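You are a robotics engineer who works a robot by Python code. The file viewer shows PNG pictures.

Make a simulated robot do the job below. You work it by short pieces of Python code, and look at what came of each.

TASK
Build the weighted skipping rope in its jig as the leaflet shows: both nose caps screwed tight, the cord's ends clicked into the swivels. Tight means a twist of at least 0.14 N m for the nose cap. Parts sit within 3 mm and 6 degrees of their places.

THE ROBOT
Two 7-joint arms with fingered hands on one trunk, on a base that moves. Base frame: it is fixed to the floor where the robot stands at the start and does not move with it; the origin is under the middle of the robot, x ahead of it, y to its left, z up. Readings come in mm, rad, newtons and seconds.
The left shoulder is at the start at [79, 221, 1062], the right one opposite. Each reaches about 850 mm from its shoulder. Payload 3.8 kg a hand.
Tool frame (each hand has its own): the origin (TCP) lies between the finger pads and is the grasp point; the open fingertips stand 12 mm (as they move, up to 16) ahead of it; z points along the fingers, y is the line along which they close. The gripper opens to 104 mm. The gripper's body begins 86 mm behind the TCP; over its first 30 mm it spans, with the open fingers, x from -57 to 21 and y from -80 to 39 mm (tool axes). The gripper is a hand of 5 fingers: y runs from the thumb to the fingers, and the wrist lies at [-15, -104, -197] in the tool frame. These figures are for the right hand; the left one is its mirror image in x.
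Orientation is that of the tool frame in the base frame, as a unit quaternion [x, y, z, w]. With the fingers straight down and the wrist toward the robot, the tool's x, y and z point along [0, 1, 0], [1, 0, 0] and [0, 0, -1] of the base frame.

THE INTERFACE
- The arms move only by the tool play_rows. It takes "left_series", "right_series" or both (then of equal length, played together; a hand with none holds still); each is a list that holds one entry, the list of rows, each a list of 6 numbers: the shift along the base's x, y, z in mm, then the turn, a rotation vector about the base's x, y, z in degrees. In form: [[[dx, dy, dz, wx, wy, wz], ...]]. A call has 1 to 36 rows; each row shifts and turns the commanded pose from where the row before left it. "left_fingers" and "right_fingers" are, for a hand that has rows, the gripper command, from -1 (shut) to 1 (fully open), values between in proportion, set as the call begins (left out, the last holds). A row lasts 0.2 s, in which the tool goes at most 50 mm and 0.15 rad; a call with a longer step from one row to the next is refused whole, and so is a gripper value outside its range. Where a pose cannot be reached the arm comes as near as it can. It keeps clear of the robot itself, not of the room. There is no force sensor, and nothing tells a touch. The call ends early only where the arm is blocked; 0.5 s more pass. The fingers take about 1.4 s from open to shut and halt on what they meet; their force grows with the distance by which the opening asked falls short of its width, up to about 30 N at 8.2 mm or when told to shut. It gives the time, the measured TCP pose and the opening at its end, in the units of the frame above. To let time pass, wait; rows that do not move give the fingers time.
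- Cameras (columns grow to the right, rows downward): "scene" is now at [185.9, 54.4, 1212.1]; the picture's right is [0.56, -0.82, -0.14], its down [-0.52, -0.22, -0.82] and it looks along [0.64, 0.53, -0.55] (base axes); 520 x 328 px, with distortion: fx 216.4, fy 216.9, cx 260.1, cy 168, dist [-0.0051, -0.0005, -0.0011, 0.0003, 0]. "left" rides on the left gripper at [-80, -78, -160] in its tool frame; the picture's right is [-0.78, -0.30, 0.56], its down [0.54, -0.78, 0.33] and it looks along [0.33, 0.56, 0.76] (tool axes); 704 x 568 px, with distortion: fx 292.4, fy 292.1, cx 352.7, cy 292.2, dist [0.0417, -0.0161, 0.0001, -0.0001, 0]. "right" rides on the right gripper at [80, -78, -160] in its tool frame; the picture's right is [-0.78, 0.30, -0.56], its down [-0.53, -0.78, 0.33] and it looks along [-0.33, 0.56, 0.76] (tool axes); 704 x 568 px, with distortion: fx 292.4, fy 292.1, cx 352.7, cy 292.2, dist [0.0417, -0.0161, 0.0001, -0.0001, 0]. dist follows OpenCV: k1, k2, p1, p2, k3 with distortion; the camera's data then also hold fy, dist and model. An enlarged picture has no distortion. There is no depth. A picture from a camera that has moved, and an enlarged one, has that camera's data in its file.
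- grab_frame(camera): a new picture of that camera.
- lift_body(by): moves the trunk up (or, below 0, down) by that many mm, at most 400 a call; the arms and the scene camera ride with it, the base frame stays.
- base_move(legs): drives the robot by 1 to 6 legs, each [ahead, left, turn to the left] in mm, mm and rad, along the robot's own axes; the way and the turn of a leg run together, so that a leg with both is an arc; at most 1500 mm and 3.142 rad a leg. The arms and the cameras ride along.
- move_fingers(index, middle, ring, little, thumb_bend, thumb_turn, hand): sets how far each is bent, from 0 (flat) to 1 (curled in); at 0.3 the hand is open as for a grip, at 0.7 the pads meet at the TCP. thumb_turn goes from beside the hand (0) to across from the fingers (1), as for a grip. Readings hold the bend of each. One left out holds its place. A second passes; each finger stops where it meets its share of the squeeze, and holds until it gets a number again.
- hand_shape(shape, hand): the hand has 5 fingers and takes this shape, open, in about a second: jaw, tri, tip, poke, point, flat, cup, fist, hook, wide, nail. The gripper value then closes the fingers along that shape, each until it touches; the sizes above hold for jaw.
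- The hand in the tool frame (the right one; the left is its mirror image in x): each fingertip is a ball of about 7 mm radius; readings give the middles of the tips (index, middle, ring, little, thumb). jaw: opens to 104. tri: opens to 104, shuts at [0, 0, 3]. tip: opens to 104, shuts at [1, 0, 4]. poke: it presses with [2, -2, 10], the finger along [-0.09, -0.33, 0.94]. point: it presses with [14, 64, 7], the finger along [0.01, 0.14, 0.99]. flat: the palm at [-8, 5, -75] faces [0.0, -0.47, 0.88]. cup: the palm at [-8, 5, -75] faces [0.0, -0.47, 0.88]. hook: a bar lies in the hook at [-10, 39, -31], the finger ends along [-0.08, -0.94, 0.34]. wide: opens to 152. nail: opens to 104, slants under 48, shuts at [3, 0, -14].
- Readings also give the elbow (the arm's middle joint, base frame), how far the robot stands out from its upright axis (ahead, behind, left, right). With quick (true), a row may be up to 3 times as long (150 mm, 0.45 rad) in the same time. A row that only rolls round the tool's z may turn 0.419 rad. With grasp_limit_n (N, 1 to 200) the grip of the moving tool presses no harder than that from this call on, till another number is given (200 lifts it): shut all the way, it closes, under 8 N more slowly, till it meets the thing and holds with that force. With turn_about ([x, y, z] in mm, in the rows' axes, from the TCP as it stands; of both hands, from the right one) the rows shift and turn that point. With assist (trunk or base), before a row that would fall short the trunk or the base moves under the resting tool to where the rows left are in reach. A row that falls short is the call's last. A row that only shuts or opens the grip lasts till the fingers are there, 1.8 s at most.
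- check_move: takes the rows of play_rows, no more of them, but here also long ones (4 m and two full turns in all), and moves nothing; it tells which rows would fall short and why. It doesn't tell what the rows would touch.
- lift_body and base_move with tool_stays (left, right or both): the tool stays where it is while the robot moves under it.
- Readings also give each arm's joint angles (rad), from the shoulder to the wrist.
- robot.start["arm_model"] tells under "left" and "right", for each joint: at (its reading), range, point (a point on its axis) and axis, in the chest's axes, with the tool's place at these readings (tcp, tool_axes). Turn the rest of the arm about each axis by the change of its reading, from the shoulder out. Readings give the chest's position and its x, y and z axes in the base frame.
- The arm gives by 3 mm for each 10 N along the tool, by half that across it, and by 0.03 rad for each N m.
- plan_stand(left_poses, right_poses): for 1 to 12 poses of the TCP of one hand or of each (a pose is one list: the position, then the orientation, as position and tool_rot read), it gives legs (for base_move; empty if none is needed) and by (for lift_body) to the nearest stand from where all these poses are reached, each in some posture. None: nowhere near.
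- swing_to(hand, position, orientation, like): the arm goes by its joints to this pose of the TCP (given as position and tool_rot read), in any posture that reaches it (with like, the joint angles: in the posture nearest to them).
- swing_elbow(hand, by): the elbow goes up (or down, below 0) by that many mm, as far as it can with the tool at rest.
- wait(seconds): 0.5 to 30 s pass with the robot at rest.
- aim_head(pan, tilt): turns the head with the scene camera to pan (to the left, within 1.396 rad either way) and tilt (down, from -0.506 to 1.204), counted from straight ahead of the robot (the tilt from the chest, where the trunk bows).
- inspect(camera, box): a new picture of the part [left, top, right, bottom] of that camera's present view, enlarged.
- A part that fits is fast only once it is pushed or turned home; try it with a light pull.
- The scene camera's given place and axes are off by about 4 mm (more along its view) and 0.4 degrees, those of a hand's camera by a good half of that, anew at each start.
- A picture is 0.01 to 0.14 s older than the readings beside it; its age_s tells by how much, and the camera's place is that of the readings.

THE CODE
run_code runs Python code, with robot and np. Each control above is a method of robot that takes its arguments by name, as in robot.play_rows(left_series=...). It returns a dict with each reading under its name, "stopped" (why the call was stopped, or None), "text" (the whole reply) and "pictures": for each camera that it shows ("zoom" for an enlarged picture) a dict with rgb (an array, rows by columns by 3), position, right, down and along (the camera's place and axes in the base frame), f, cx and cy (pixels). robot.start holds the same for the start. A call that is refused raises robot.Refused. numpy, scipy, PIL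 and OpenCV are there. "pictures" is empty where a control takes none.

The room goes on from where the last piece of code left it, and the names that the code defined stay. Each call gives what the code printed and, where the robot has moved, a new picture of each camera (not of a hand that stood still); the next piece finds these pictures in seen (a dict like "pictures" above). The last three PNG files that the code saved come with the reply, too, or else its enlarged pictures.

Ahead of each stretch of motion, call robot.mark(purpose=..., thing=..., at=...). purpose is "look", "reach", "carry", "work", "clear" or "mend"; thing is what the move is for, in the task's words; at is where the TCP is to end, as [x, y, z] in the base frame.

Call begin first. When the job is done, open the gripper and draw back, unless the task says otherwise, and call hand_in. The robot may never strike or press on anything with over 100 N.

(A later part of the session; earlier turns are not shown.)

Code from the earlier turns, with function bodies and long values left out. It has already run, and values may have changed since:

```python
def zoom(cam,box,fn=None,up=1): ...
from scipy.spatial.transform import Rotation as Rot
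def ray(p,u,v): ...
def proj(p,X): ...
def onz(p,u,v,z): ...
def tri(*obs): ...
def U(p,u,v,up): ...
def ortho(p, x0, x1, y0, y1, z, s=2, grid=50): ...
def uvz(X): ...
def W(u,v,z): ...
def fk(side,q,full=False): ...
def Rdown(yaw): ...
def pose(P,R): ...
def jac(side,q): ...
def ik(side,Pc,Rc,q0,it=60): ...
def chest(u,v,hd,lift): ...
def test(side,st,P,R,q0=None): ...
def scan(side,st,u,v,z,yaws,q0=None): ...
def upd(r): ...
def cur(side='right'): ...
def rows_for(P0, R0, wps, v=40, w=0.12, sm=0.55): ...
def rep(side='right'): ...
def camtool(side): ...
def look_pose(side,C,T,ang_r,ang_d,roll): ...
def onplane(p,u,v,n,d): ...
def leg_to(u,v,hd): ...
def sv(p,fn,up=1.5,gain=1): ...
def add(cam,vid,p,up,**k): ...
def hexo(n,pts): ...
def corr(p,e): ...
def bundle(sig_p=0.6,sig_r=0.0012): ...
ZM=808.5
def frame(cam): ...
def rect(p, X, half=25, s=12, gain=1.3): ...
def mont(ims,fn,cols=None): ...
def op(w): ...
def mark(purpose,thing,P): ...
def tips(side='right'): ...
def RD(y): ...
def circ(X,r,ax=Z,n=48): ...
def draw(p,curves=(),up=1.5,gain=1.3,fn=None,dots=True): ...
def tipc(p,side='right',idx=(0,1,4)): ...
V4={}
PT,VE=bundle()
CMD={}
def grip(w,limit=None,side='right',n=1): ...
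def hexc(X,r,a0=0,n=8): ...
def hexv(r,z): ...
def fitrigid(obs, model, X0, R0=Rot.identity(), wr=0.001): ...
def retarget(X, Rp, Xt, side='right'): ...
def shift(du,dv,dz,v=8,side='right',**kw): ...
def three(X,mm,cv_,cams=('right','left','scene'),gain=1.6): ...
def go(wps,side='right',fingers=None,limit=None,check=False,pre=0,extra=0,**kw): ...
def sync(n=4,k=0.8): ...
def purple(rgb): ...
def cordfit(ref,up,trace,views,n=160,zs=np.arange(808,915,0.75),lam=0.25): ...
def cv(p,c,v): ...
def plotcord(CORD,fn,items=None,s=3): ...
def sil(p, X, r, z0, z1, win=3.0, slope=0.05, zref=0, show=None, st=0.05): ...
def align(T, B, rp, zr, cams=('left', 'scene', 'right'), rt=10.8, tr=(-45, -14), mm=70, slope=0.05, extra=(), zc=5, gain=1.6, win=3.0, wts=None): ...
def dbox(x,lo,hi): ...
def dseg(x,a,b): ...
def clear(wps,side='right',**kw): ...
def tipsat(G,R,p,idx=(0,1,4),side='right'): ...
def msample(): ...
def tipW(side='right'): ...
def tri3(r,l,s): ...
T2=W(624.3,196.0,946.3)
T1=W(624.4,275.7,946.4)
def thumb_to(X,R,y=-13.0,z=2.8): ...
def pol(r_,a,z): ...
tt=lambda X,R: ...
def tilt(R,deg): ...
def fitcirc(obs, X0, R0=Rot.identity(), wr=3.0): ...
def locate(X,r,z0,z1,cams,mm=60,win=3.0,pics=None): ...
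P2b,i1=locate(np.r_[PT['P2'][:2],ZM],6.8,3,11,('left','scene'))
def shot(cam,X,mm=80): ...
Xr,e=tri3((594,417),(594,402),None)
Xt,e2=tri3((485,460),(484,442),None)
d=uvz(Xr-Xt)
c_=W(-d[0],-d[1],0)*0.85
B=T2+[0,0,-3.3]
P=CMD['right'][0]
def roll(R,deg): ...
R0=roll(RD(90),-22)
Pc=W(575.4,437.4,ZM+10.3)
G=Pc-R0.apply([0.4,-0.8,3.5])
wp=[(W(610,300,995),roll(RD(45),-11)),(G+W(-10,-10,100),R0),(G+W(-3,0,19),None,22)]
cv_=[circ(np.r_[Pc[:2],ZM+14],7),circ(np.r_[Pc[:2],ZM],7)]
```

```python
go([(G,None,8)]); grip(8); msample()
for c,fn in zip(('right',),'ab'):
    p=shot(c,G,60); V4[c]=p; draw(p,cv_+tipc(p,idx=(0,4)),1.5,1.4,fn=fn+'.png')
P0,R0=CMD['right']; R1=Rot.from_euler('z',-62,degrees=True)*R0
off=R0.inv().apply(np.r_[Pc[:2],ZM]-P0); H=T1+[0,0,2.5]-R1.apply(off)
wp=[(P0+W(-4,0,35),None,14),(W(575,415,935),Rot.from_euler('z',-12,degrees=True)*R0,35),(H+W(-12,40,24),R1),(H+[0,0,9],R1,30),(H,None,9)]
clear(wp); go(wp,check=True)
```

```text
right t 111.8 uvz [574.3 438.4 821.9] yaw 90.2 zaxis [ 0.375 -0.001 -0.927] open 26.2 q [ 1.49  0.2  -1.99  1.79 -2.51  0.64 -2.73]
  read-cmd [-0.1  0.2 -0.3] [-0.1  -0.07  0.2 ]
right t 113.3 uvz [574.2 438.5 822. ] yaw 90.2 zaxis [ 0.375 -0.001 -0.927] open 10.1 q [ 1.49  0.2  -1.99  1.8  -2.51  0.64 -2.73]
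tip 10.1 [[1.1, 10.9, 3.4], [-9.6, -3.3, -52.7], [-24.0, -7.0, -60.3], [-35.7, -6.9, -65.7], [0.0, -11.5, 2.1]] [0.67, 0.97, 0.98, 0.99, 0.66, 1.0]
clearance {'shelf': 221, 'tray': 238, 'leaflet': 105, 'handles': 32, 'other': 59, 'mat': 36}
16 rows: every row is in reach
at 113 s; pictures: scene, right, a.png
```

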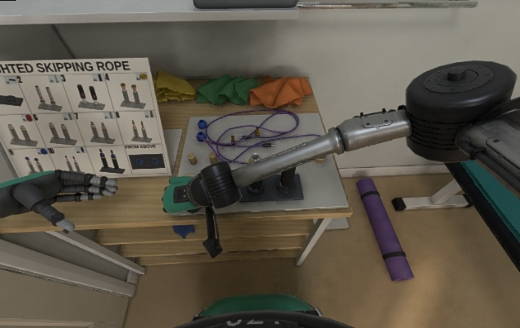

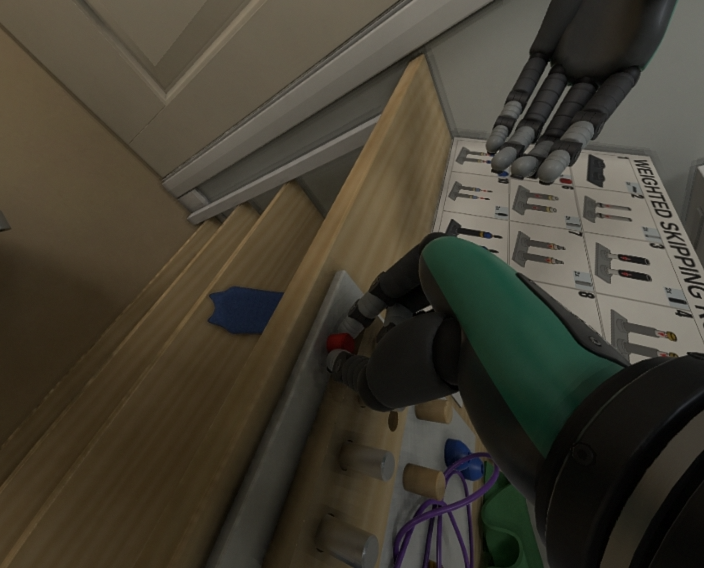

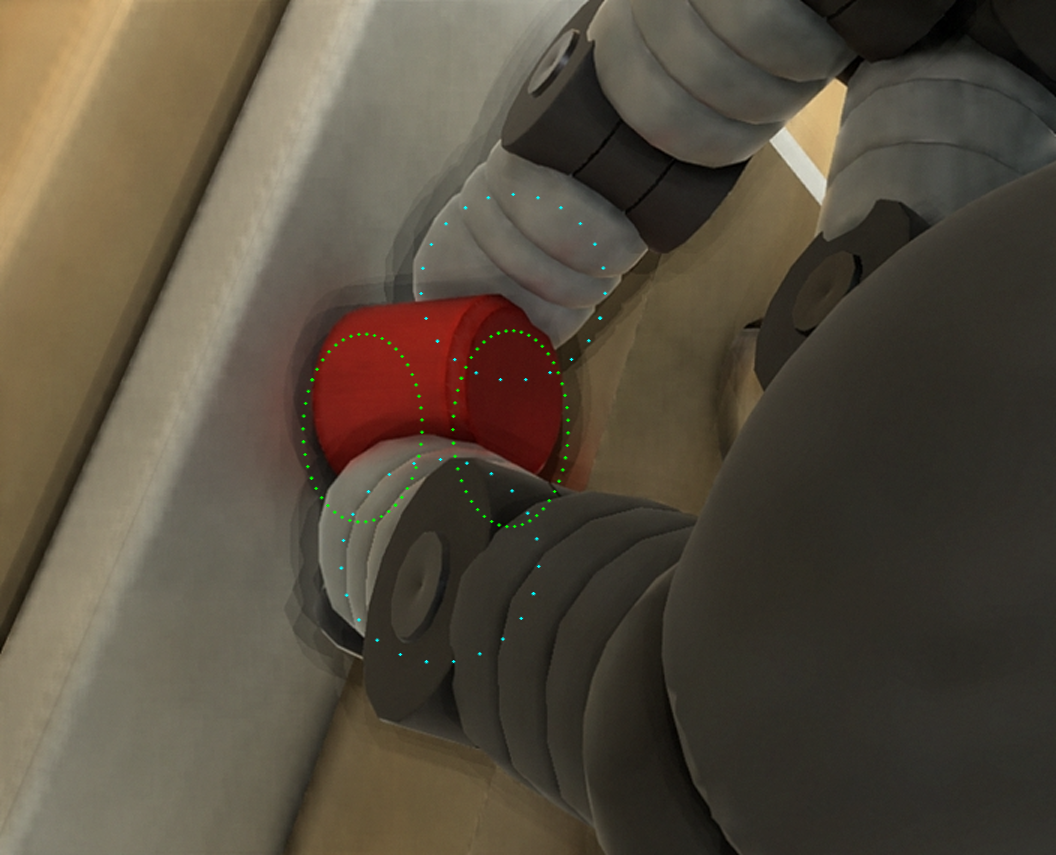

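```python
off=off+[0,1.8,0]; H=T1+[0,0,3]-R1.apply(off)
wp[2:]=[(H+W(-12,40,24),R1),(H+[0,0,9],R1,30),(H,None,9)]
mark('carry','red pad',H-[0,0,6])
go(wp); tips(); msample()
B=T1+[0,0,3]
three(T1+[0,0,6],50,[(circ(T1,11),1),(circ(T1-[0,0,1],7.8),1),circ(B,7),circ(B+[0,0,14],7)],gain=1.5)
```

```text
right t 117.0 uvz [622.7 276.2 961.8] yaw 28.4 zaxis [ 0.175 -0.328 -0.928] open 12.0 q [ 1.71  0.48 -1.78  2.16 -2.37  1.48 -1.99]
  read-cmd [-0.4  0.1 -1.3] [0.04 0.22 0.38]
tip 12.0 [[1.1, 10.9, 3.4], [-8.5, -1.6, -58.6], [-25.8, -4.0, -65.6], [-36.5, -4.7, -69.4], [-0.3, -12.0, 1.9]] [0.67, 1.0, 1.0, 1.0, 0.66, 1.0]
at 117 s; pictures: scene, right, a.png, b.png, c.png
```

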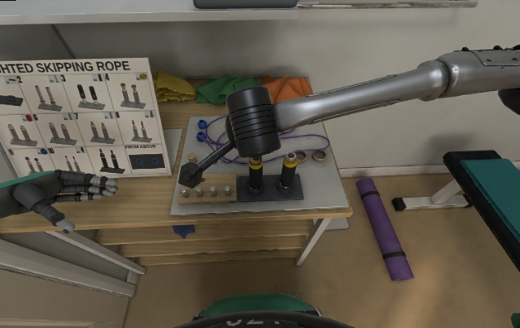

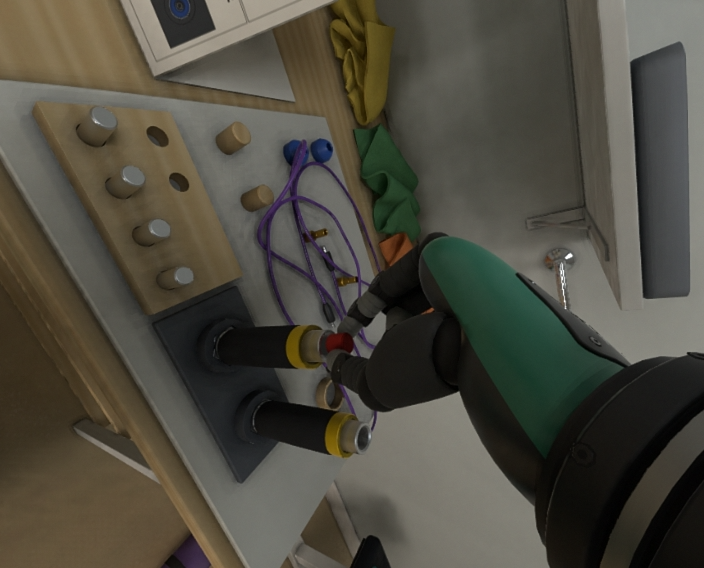

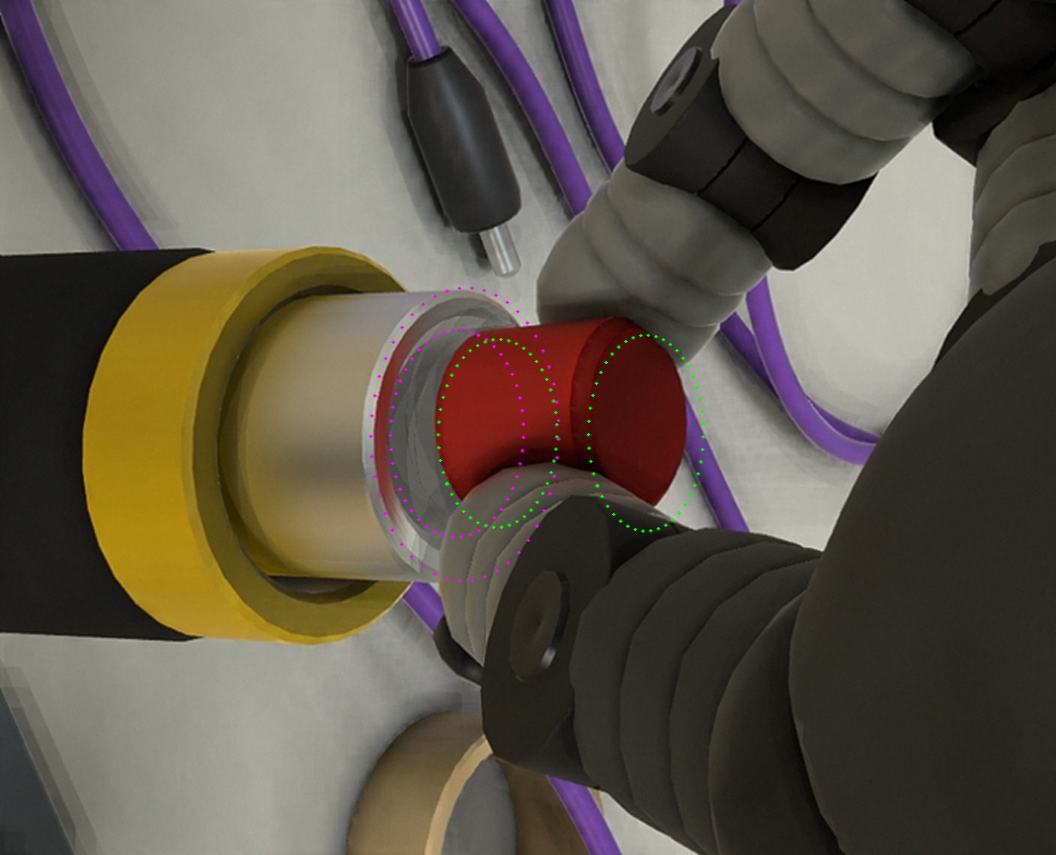

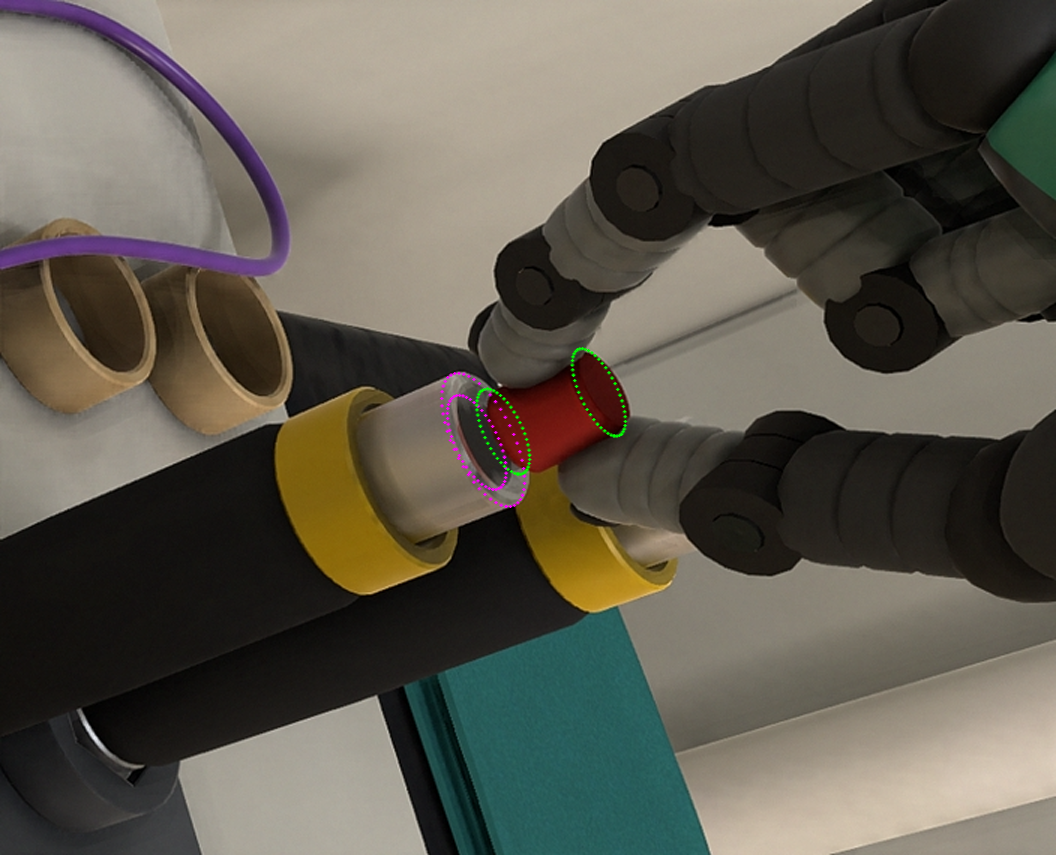

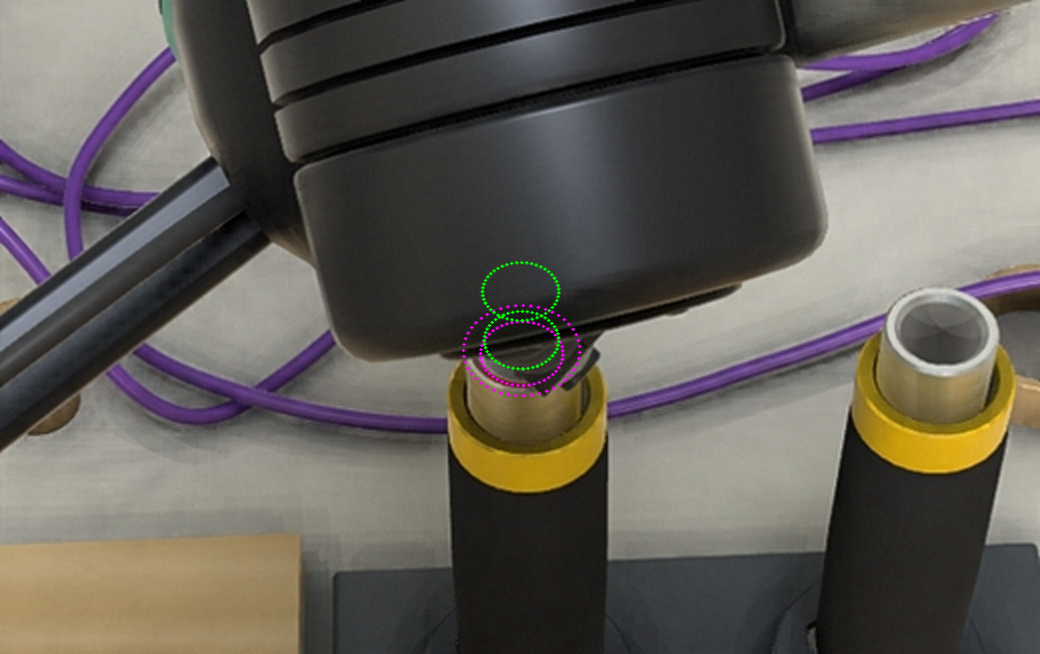

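```python
Xr,e=tri3((634,416),(601,392),None); Xt,e2=tri3((464,436),(485,440),None); d=uvz(Xr-Xt); print(d,e,e2)
obs=[(V4['right'],1.5,7,1.0,[(436,420),(445,370),(465,340),(442,465),(458,495)]),(V4['right'],1.5,7,13,[(570,400),(578,355),(600,322),(575,450)]),(V4['right'],1.5,6,14,[(587,410),(600,350),(632,332),(670,360),(686,420),(675,480),(595,465)]),
(V4['left'],1.5,7,1.0,[(490,400),(490,425),(505,455),(530,471)]),(V4['left'],1.5,6,14,[(584,353),(605,366),(626,410),(621,432),(595,415),(578,375)])]
Xb,Rb=fitcirc(obs,B); d=uvz(Xb-Xt); print(d)
P=CMD['right'][0]; c_=W(-d[0],-d[1],0)*0.85
go([(P+c_+[0,0,-1.5],None,1.2),(P+c_+[0,0,-d[2]-3.0],None,2.5)],sm=0.35)
B=T1+[0,0,-3]
three(T1+[0,0,4],50,[(circ(T1,11),1),circ(B+[0,0,14],7)],gain=1.5,cams=('right','left'))
```

```text
[-0.5  2.1 17.6] [0.4, 0.4] [0.2, 0.2]
rms 1.69 lean deg u,v [2.6 2.2]
[-1.9  2.   4.2]
right t 118.6 uvz [625.3 273.2 955.7] yaw 28.4 zaxis [ 0.175 -0.328 -0.928] open 11.9 q [ 1.7   0.48 -1.8   2.15 -2.39  1.47 -1.99]
  read-cmd [ 0.6 -1.1 -0.2] [0.04 0.22 0.38]
at 119 s; pictures: scene, right, a.png, b.png
```

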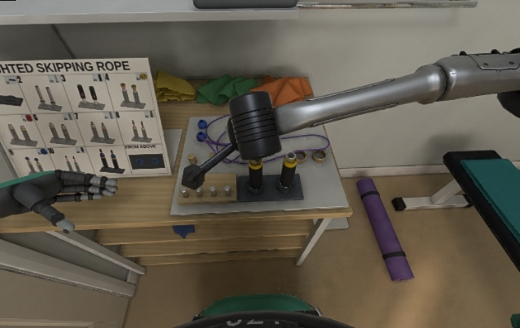

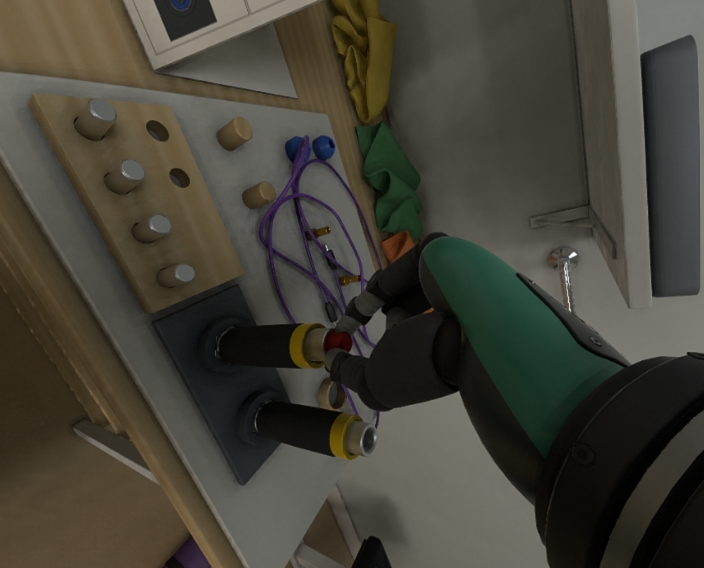

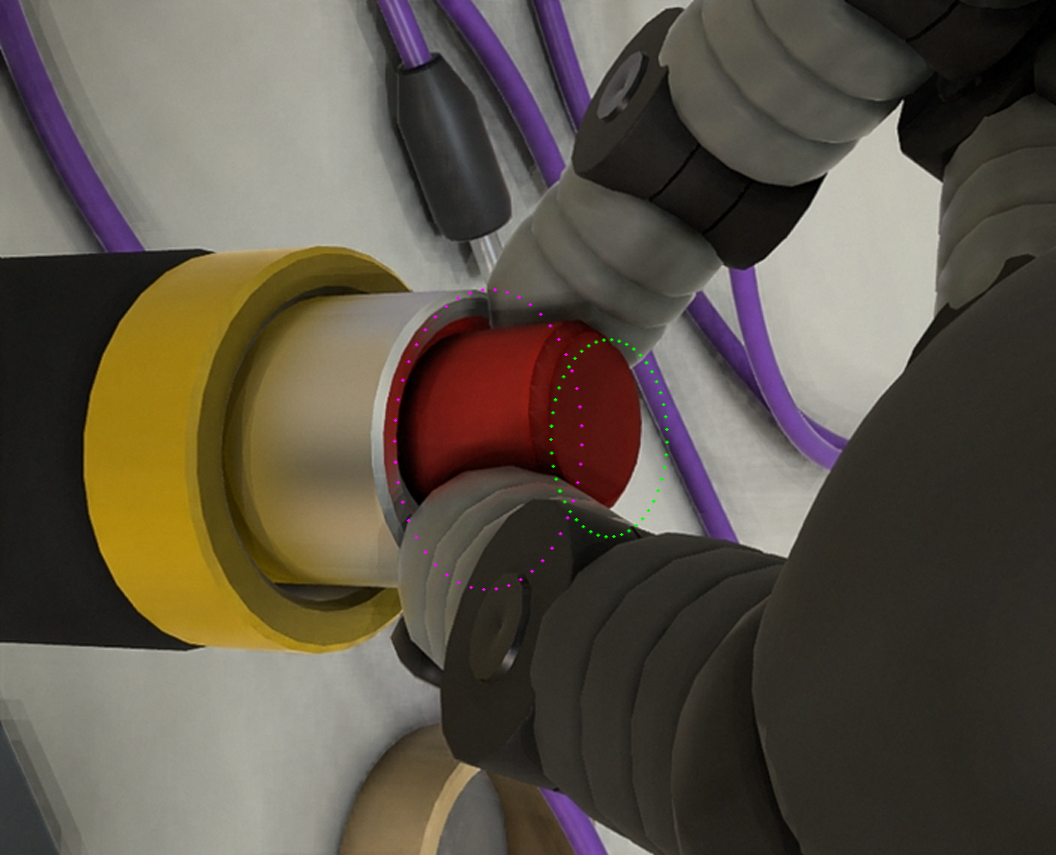

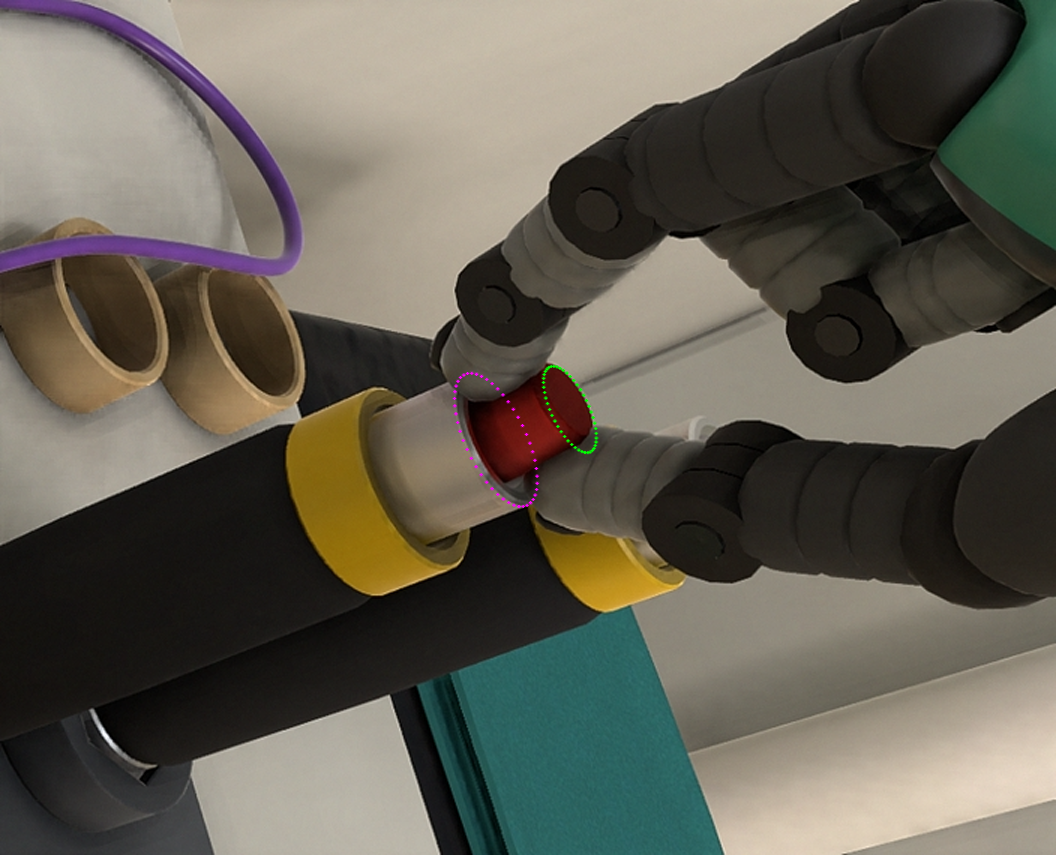

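```python
P=CMD['right'][0]
mark('clear','red pad',P+[0,0,22])
go([(P+[0,0,22],None,14)],fingers=op(24),pre=3); sync(); msample()
p=shot('right',T1,50); draw(p,[],1,1.4,fn='c.png')
def wgrasp(n,R0,hover=0):
    top=PT[n].copy(); top[2]=852.6; G=top-[0,0,7.5]-R0.apply([0.4,-0.3,3.3]); return top,G
R0=RD(10); top,G=wgrasp('W3',R0)
wp=[(W(612,340,975),roll(RD(18),-8)),(G+W(0,-4,70),R0),(G+[0,0,22],None,25),(G,None,10)]
clear(wp); mark('reach','weight',G); go(wp); tips(); msample()
cv_=[circ(top,7),circ(top-[0,0,27],7)]
for c,fn in zip(('right','left'),'ab'):
    p=shot(c,top-[0,0,5],70); V4[c]=p; draw(p,cv_+tipc(p,idx=(0,4)),1.5,1.3,fn=fn+'.png')
```

```text
right t 121.2 uvz [624.8 273.  979.1] yaw 28.4 zaxis [ 0.175 -0.328 -0.928] open 24.0 q [ 1.74  0.49 -1.76  2.17 -2.33  1.49 -2.01]
  read-cmd [ 0.1 -1.3  1.2] [0.04 0.22 0.38]
sync [ 0.1 -0.4 -0.1] [0.01 0.12 0.27]
clearance {'shelf': 218, 'tray': 234, 'leaflet': 128, 'handles': 28, 'other': 105, 'mat': 63}
right t 123.7 uvz [603.4 381.9 847.1] yaw 9.8 zaxis [ 0.001 -0.004 -1.   ] open 24.0 q [ 1.4   0.21 -1.82  1.85 -2.56  1.38 -1.48]
  read-cmd [-1.8 -1.4 -1.3] [-0.22 -0.13 -0.16]
tip 24.0 [[-0.6, 18.9, 4.6], [-7.5, -3.2, -47.5], [-24.8, -6.2, -54.5], [-36.6, -8.3, -62.1], [-0.5, -20.1, 3.3]] [0.6, 0.93, 0.95, 0.96, 0.6, 1.0]
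at 124 s; pictures: scene, right, c.png, a.png, b.png
```

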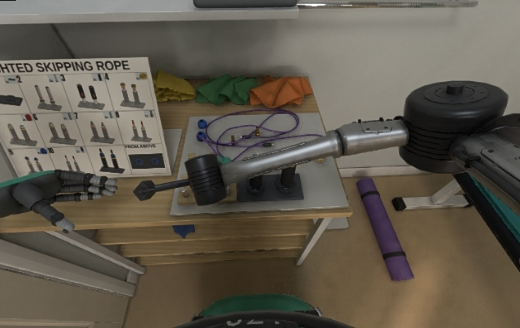

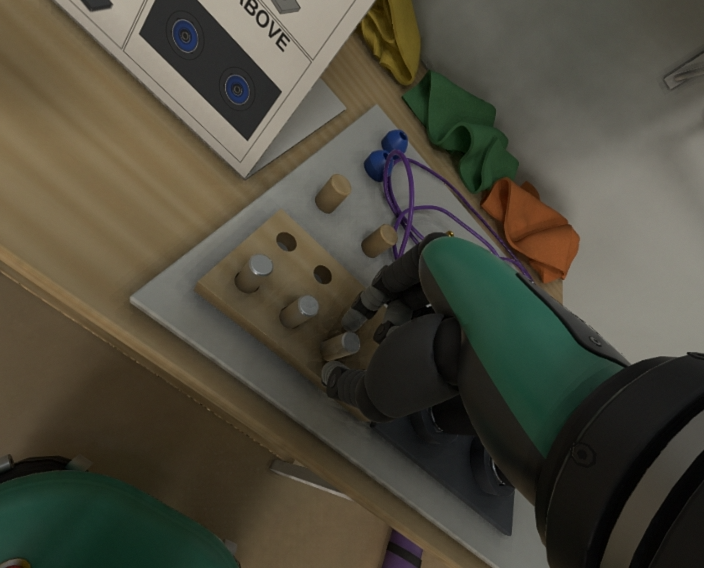

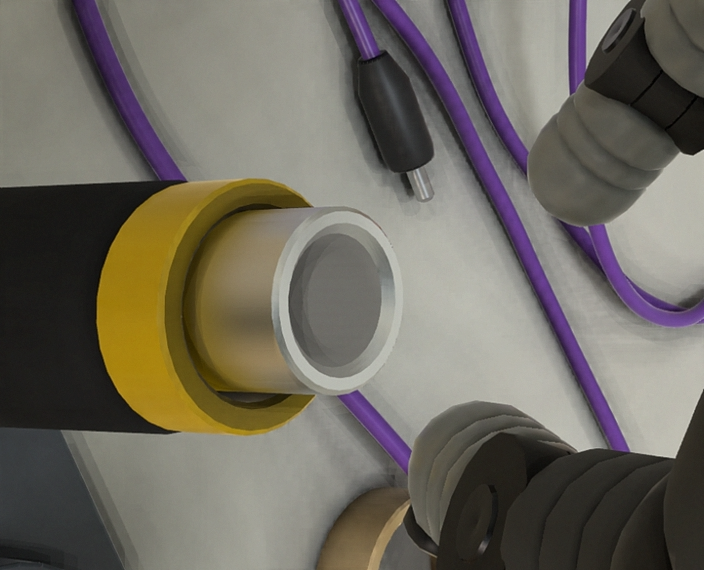

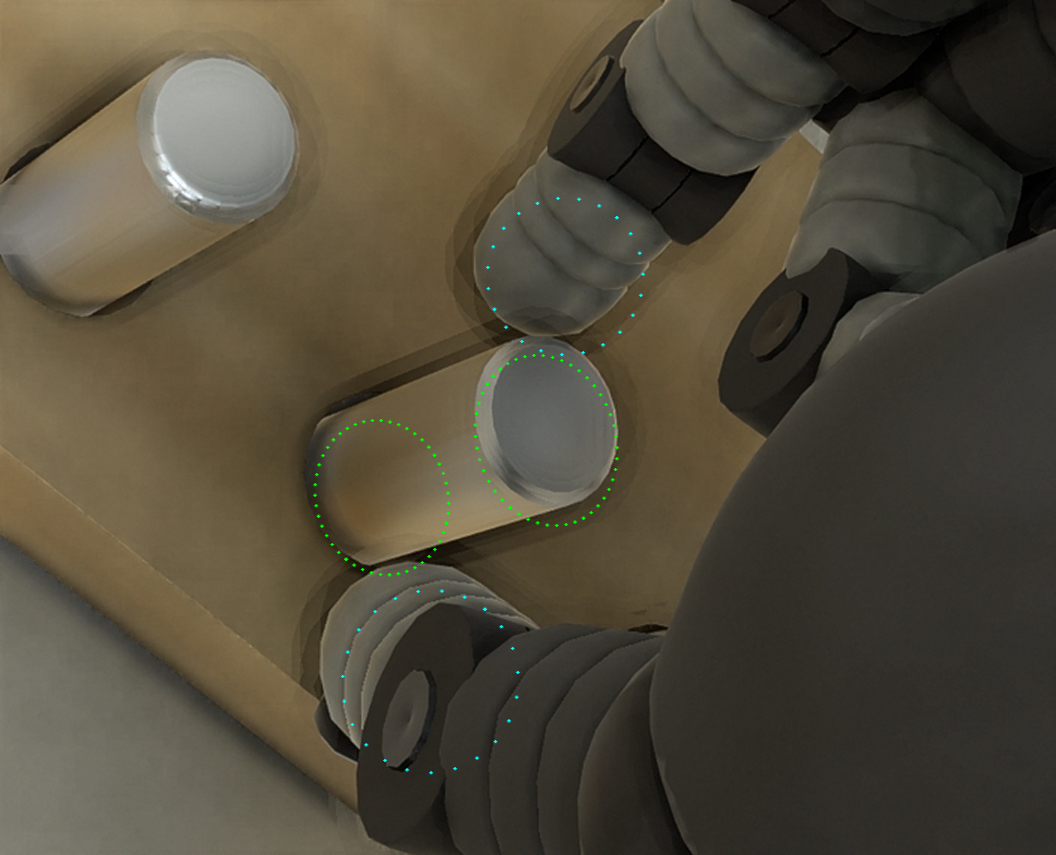

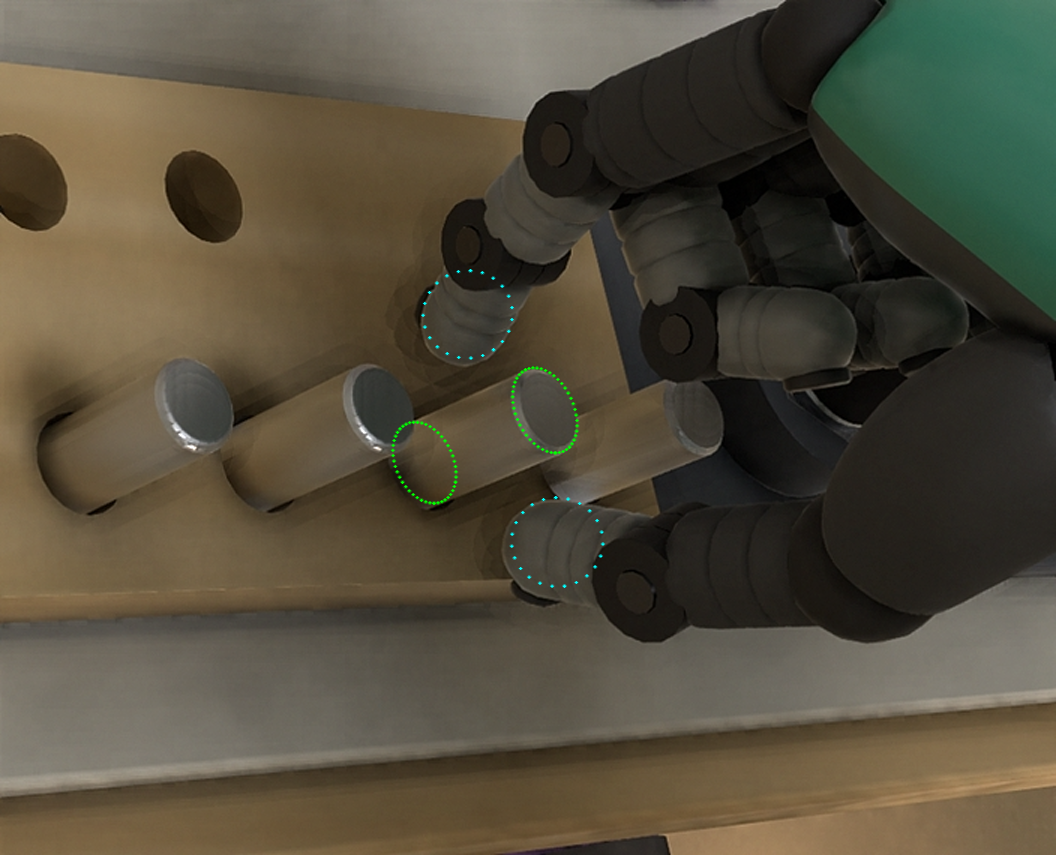

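```python
def carry_weight(top,T,R1,corr_=(0,0,0),via=None):
    P0,R0=CMD['right']
    off=R0.inv().apply(top-[0,0,44.1]-P0)+corr_; H=T+[0,0,3]-R1.apply(off)
    mark('carry','weight',H-[0,0,31])
    Pu=uvz(P0); Hu=uvz(H)
    wp=[(P0+[0,0,20],None,12),(P0+[0,0,60],None,30),(W(Pu[0]+4,max(Pu[1]-25,335),Hu[2]+8),None),(H+W(0,45,18),R1),(H+[0,0,9],R1,30),(H,None,9)]
    clear(wp); go(wp); tips(); msample()
    return align(T,T+[0,0,3],7,{'left':(3,26),'scene':(3,14),'right':(3,22)},rt=11,tr=(-11,-2),mm=70,zc=10,slope=0.09,win=3.5)
grip(8)
x,s_=carry_weight(top,T2,RD(10),(0,0.5,-0.8))
```

```text
right t 125.5 uvz [603.6 384.  848.2] yaw 9.8 zaxis [ 0.003 -0.006 -1.   ] open 9.0 q [ 1.4   0.21 -1.82  1.85 -2.56  1.38 -1.48]
tip 9.0 [[0.1, 10.0, 3.9], [-7.8, -2.5, -55.5], [-24.8, -5.7, -63.0], [-35.8, -7.3, -69.1], [0.1, -13.6, 1.4]] [0.67, 0.99, 1.0, 1.0, 0.65, 1.0]
clearance {'shelf': 202, 'tray': 216, 'leaflet': 128, 'handles': 31, 'other': 105, 'mat': 64}
right t 128.8 uvz [624.  195.6 989.8] yaw 9.8 zaxis [ 0.001 -0.004 -1.   ] open 7.4 q [ 1.59  0.94 -1.57  2.32 -2.25  1.34 -1.86]
  read-cmd [-0.2  0.1  1.4] [-0.22 -0.13 -0.16]
tip 7.4 [[1.3, 10.6, 4.7], [-7.9, -3.1, -55.2], [-24.8, -6.1, -62.6], [-36.0, -5.7, -68.5], [0.9, -15.0, 3.2]] [0.66, 0.98, 1.0, 1.0, 0.65, 1.0]
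  left e=[0.98 0.22] target 0.40 r11.00 | part -2.30 r6.75 lean 0.0 deg -> -2.70
 scene e=[0.28 0.96] target 0.15 r11.00 | part -0.90 r7.70 lean -2.6 deg -> -1.05
 right e=[0.59 0.81] target 1.30 r11.05 | part 2.65 r6.30 lean 5.2 deg -> 1.35
offset u,v [-2.26  1.02] resid [ 0.72  1.4  -1.85] lean deg [1.6 0.1]
at 129 s; pictures: scene, right, a.png
```

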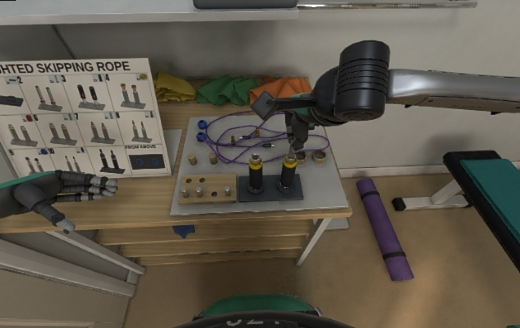

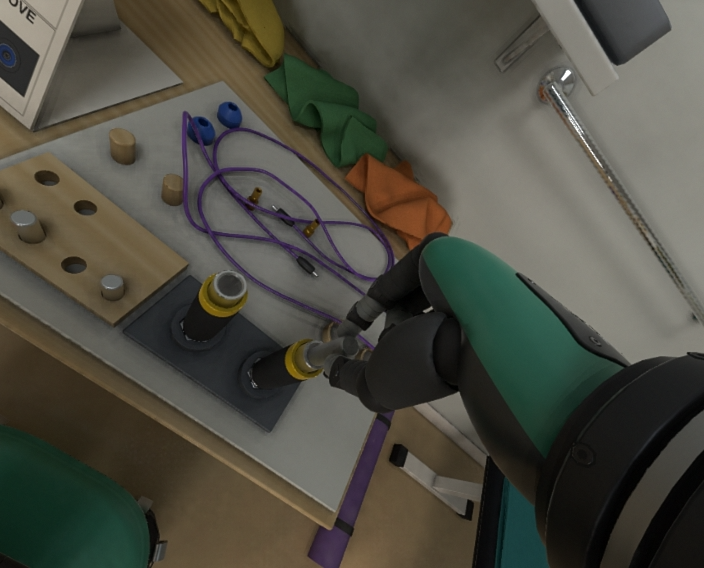

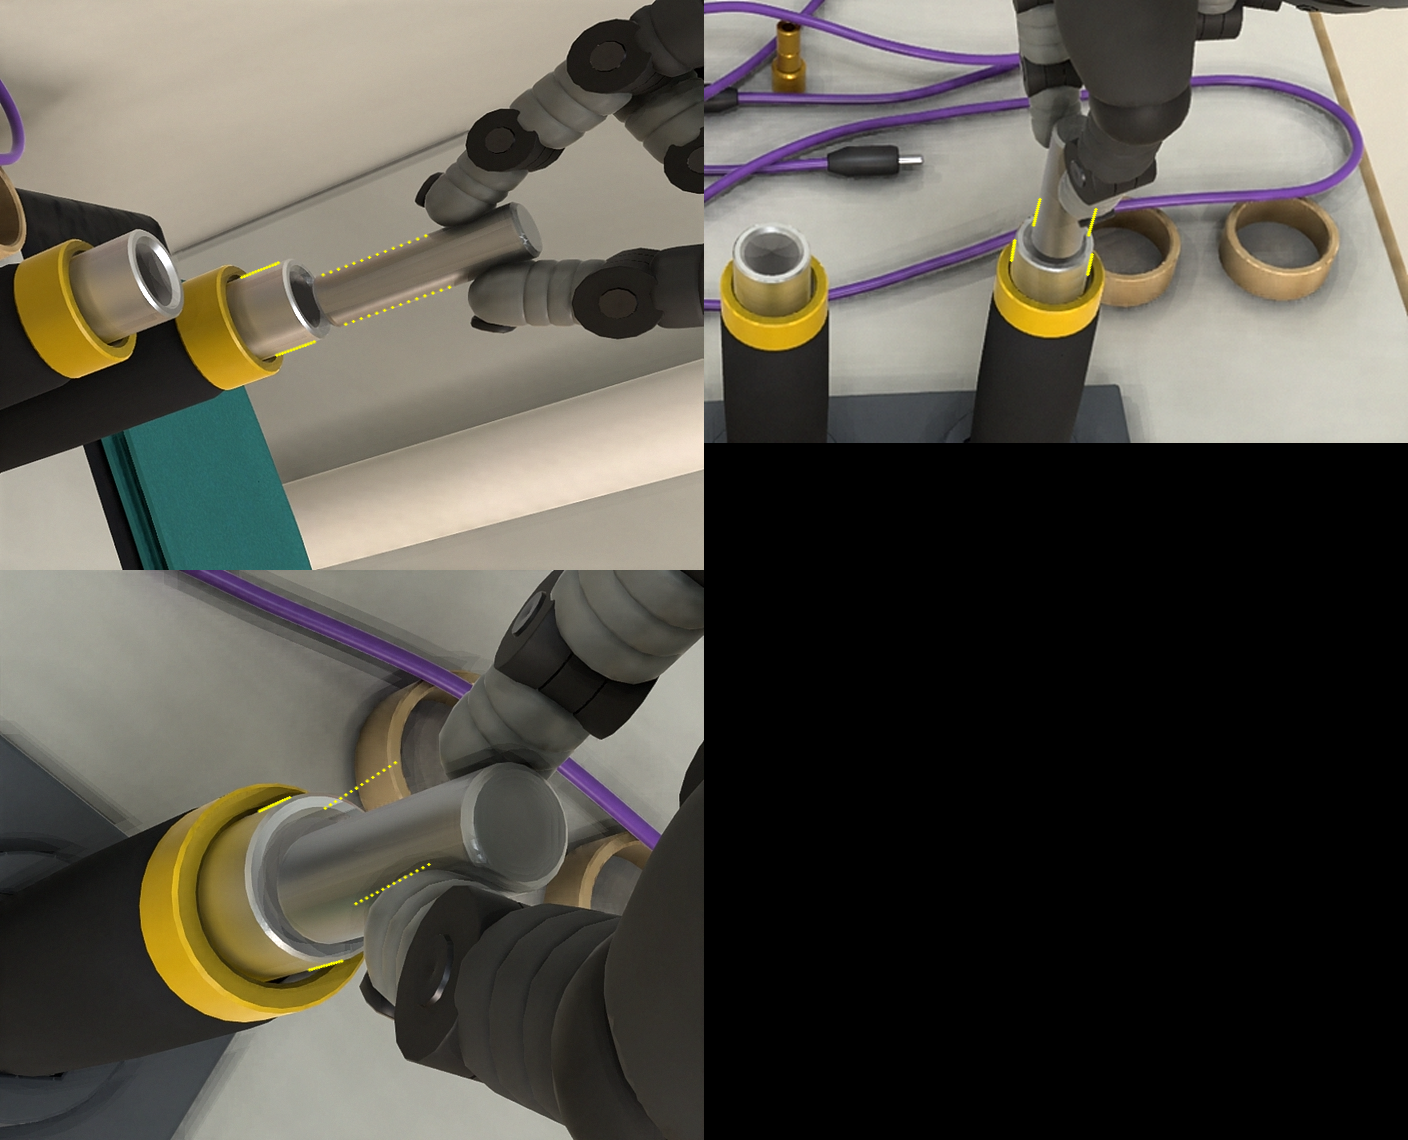

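```python
B=T2+W(-2.6,0,4)
three(T2+[0,0,12],55,[(circ(T2,11),1),circ(B+[0,0,1],7),circ(B+[0,0,43],7)],gain=1.5)
```

```text
at 129 s; pictures: a.png, b.png, c.png
```

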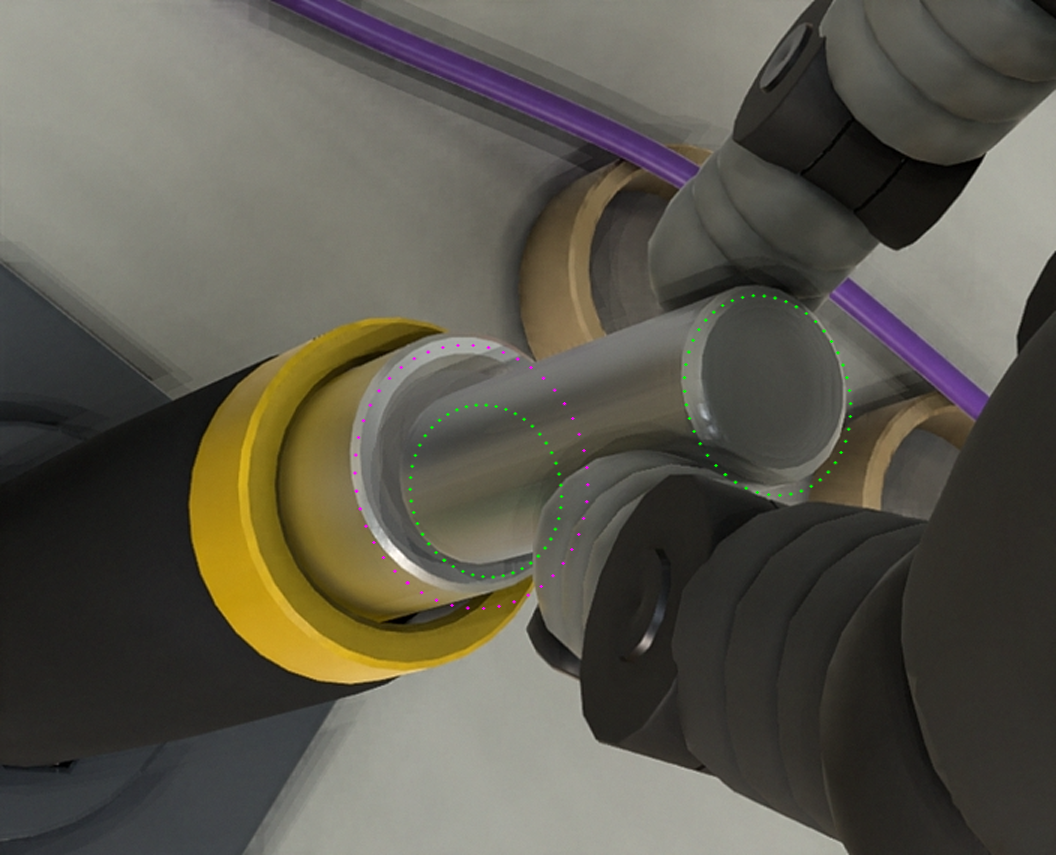

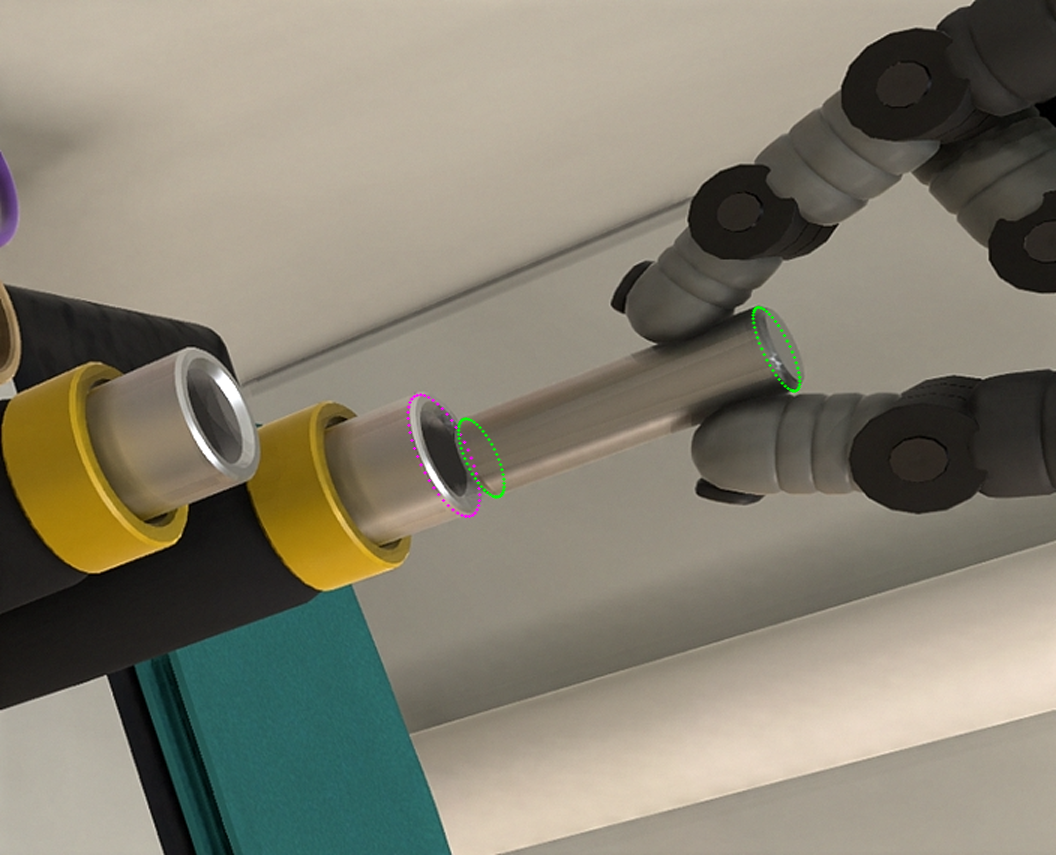

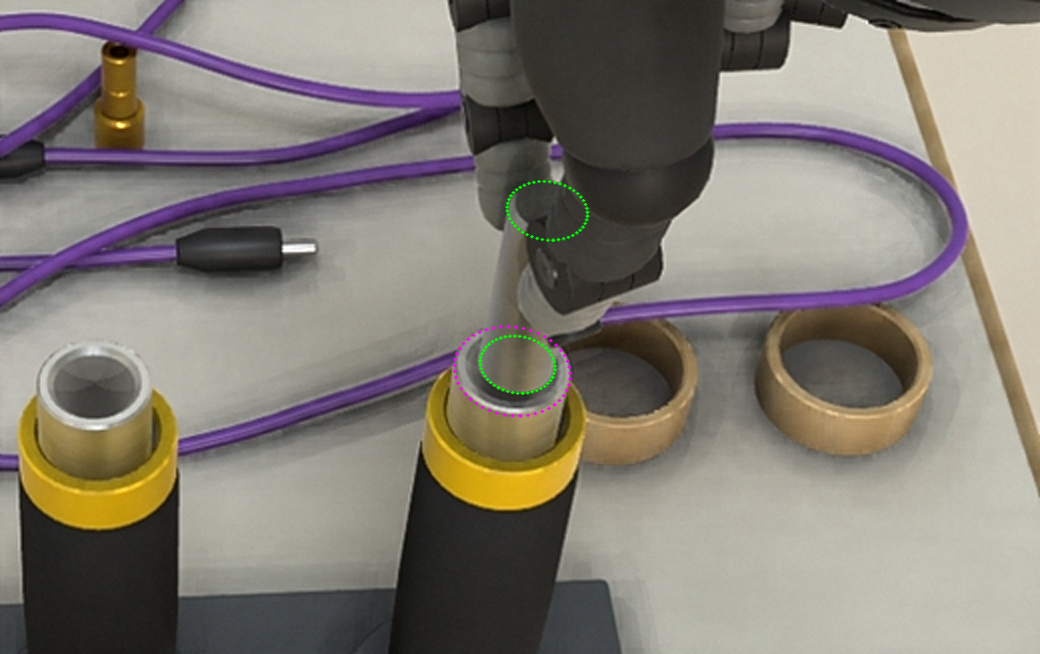

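```python
def feed(du,dv,gap,depth,T,L_=44):
    P=CMD['right'][0]; c_=W(du,dv,0)
    go([(P+c_+[0,0,-(gap-2)],None,2.0),(P+c_+[0,0,-gap-4],None,3),(P+c_+[0,0,-gap-depth],None,8)],sm=0.35)
    B=T+[0,0,-depth]; ims=[]
    for c in ('right','left'):
        p=shot(c,T+[0,0,6],55); ims.append(draw(p,[(circ(T,11),1),circ(B+[0,0,L_-1],7)],1,1.5))
    mont(ims,'a.png')
feed(2.5,0,4,27,T2)
```

```text
right t 130.9 uvz [627.  196.9 958.2] yaw 9.8 zaxis [ 0.001 -0.004 -1.   ] open 9.2 q [ 1.53  0.92 -1.62  2.29 -2.34  1.3  -1.84]
  read-cmd [0.3 1.3 0.8] [-0.22 -0.13 -0.16]
at 131 s; pictures: scene, right, a.png
```

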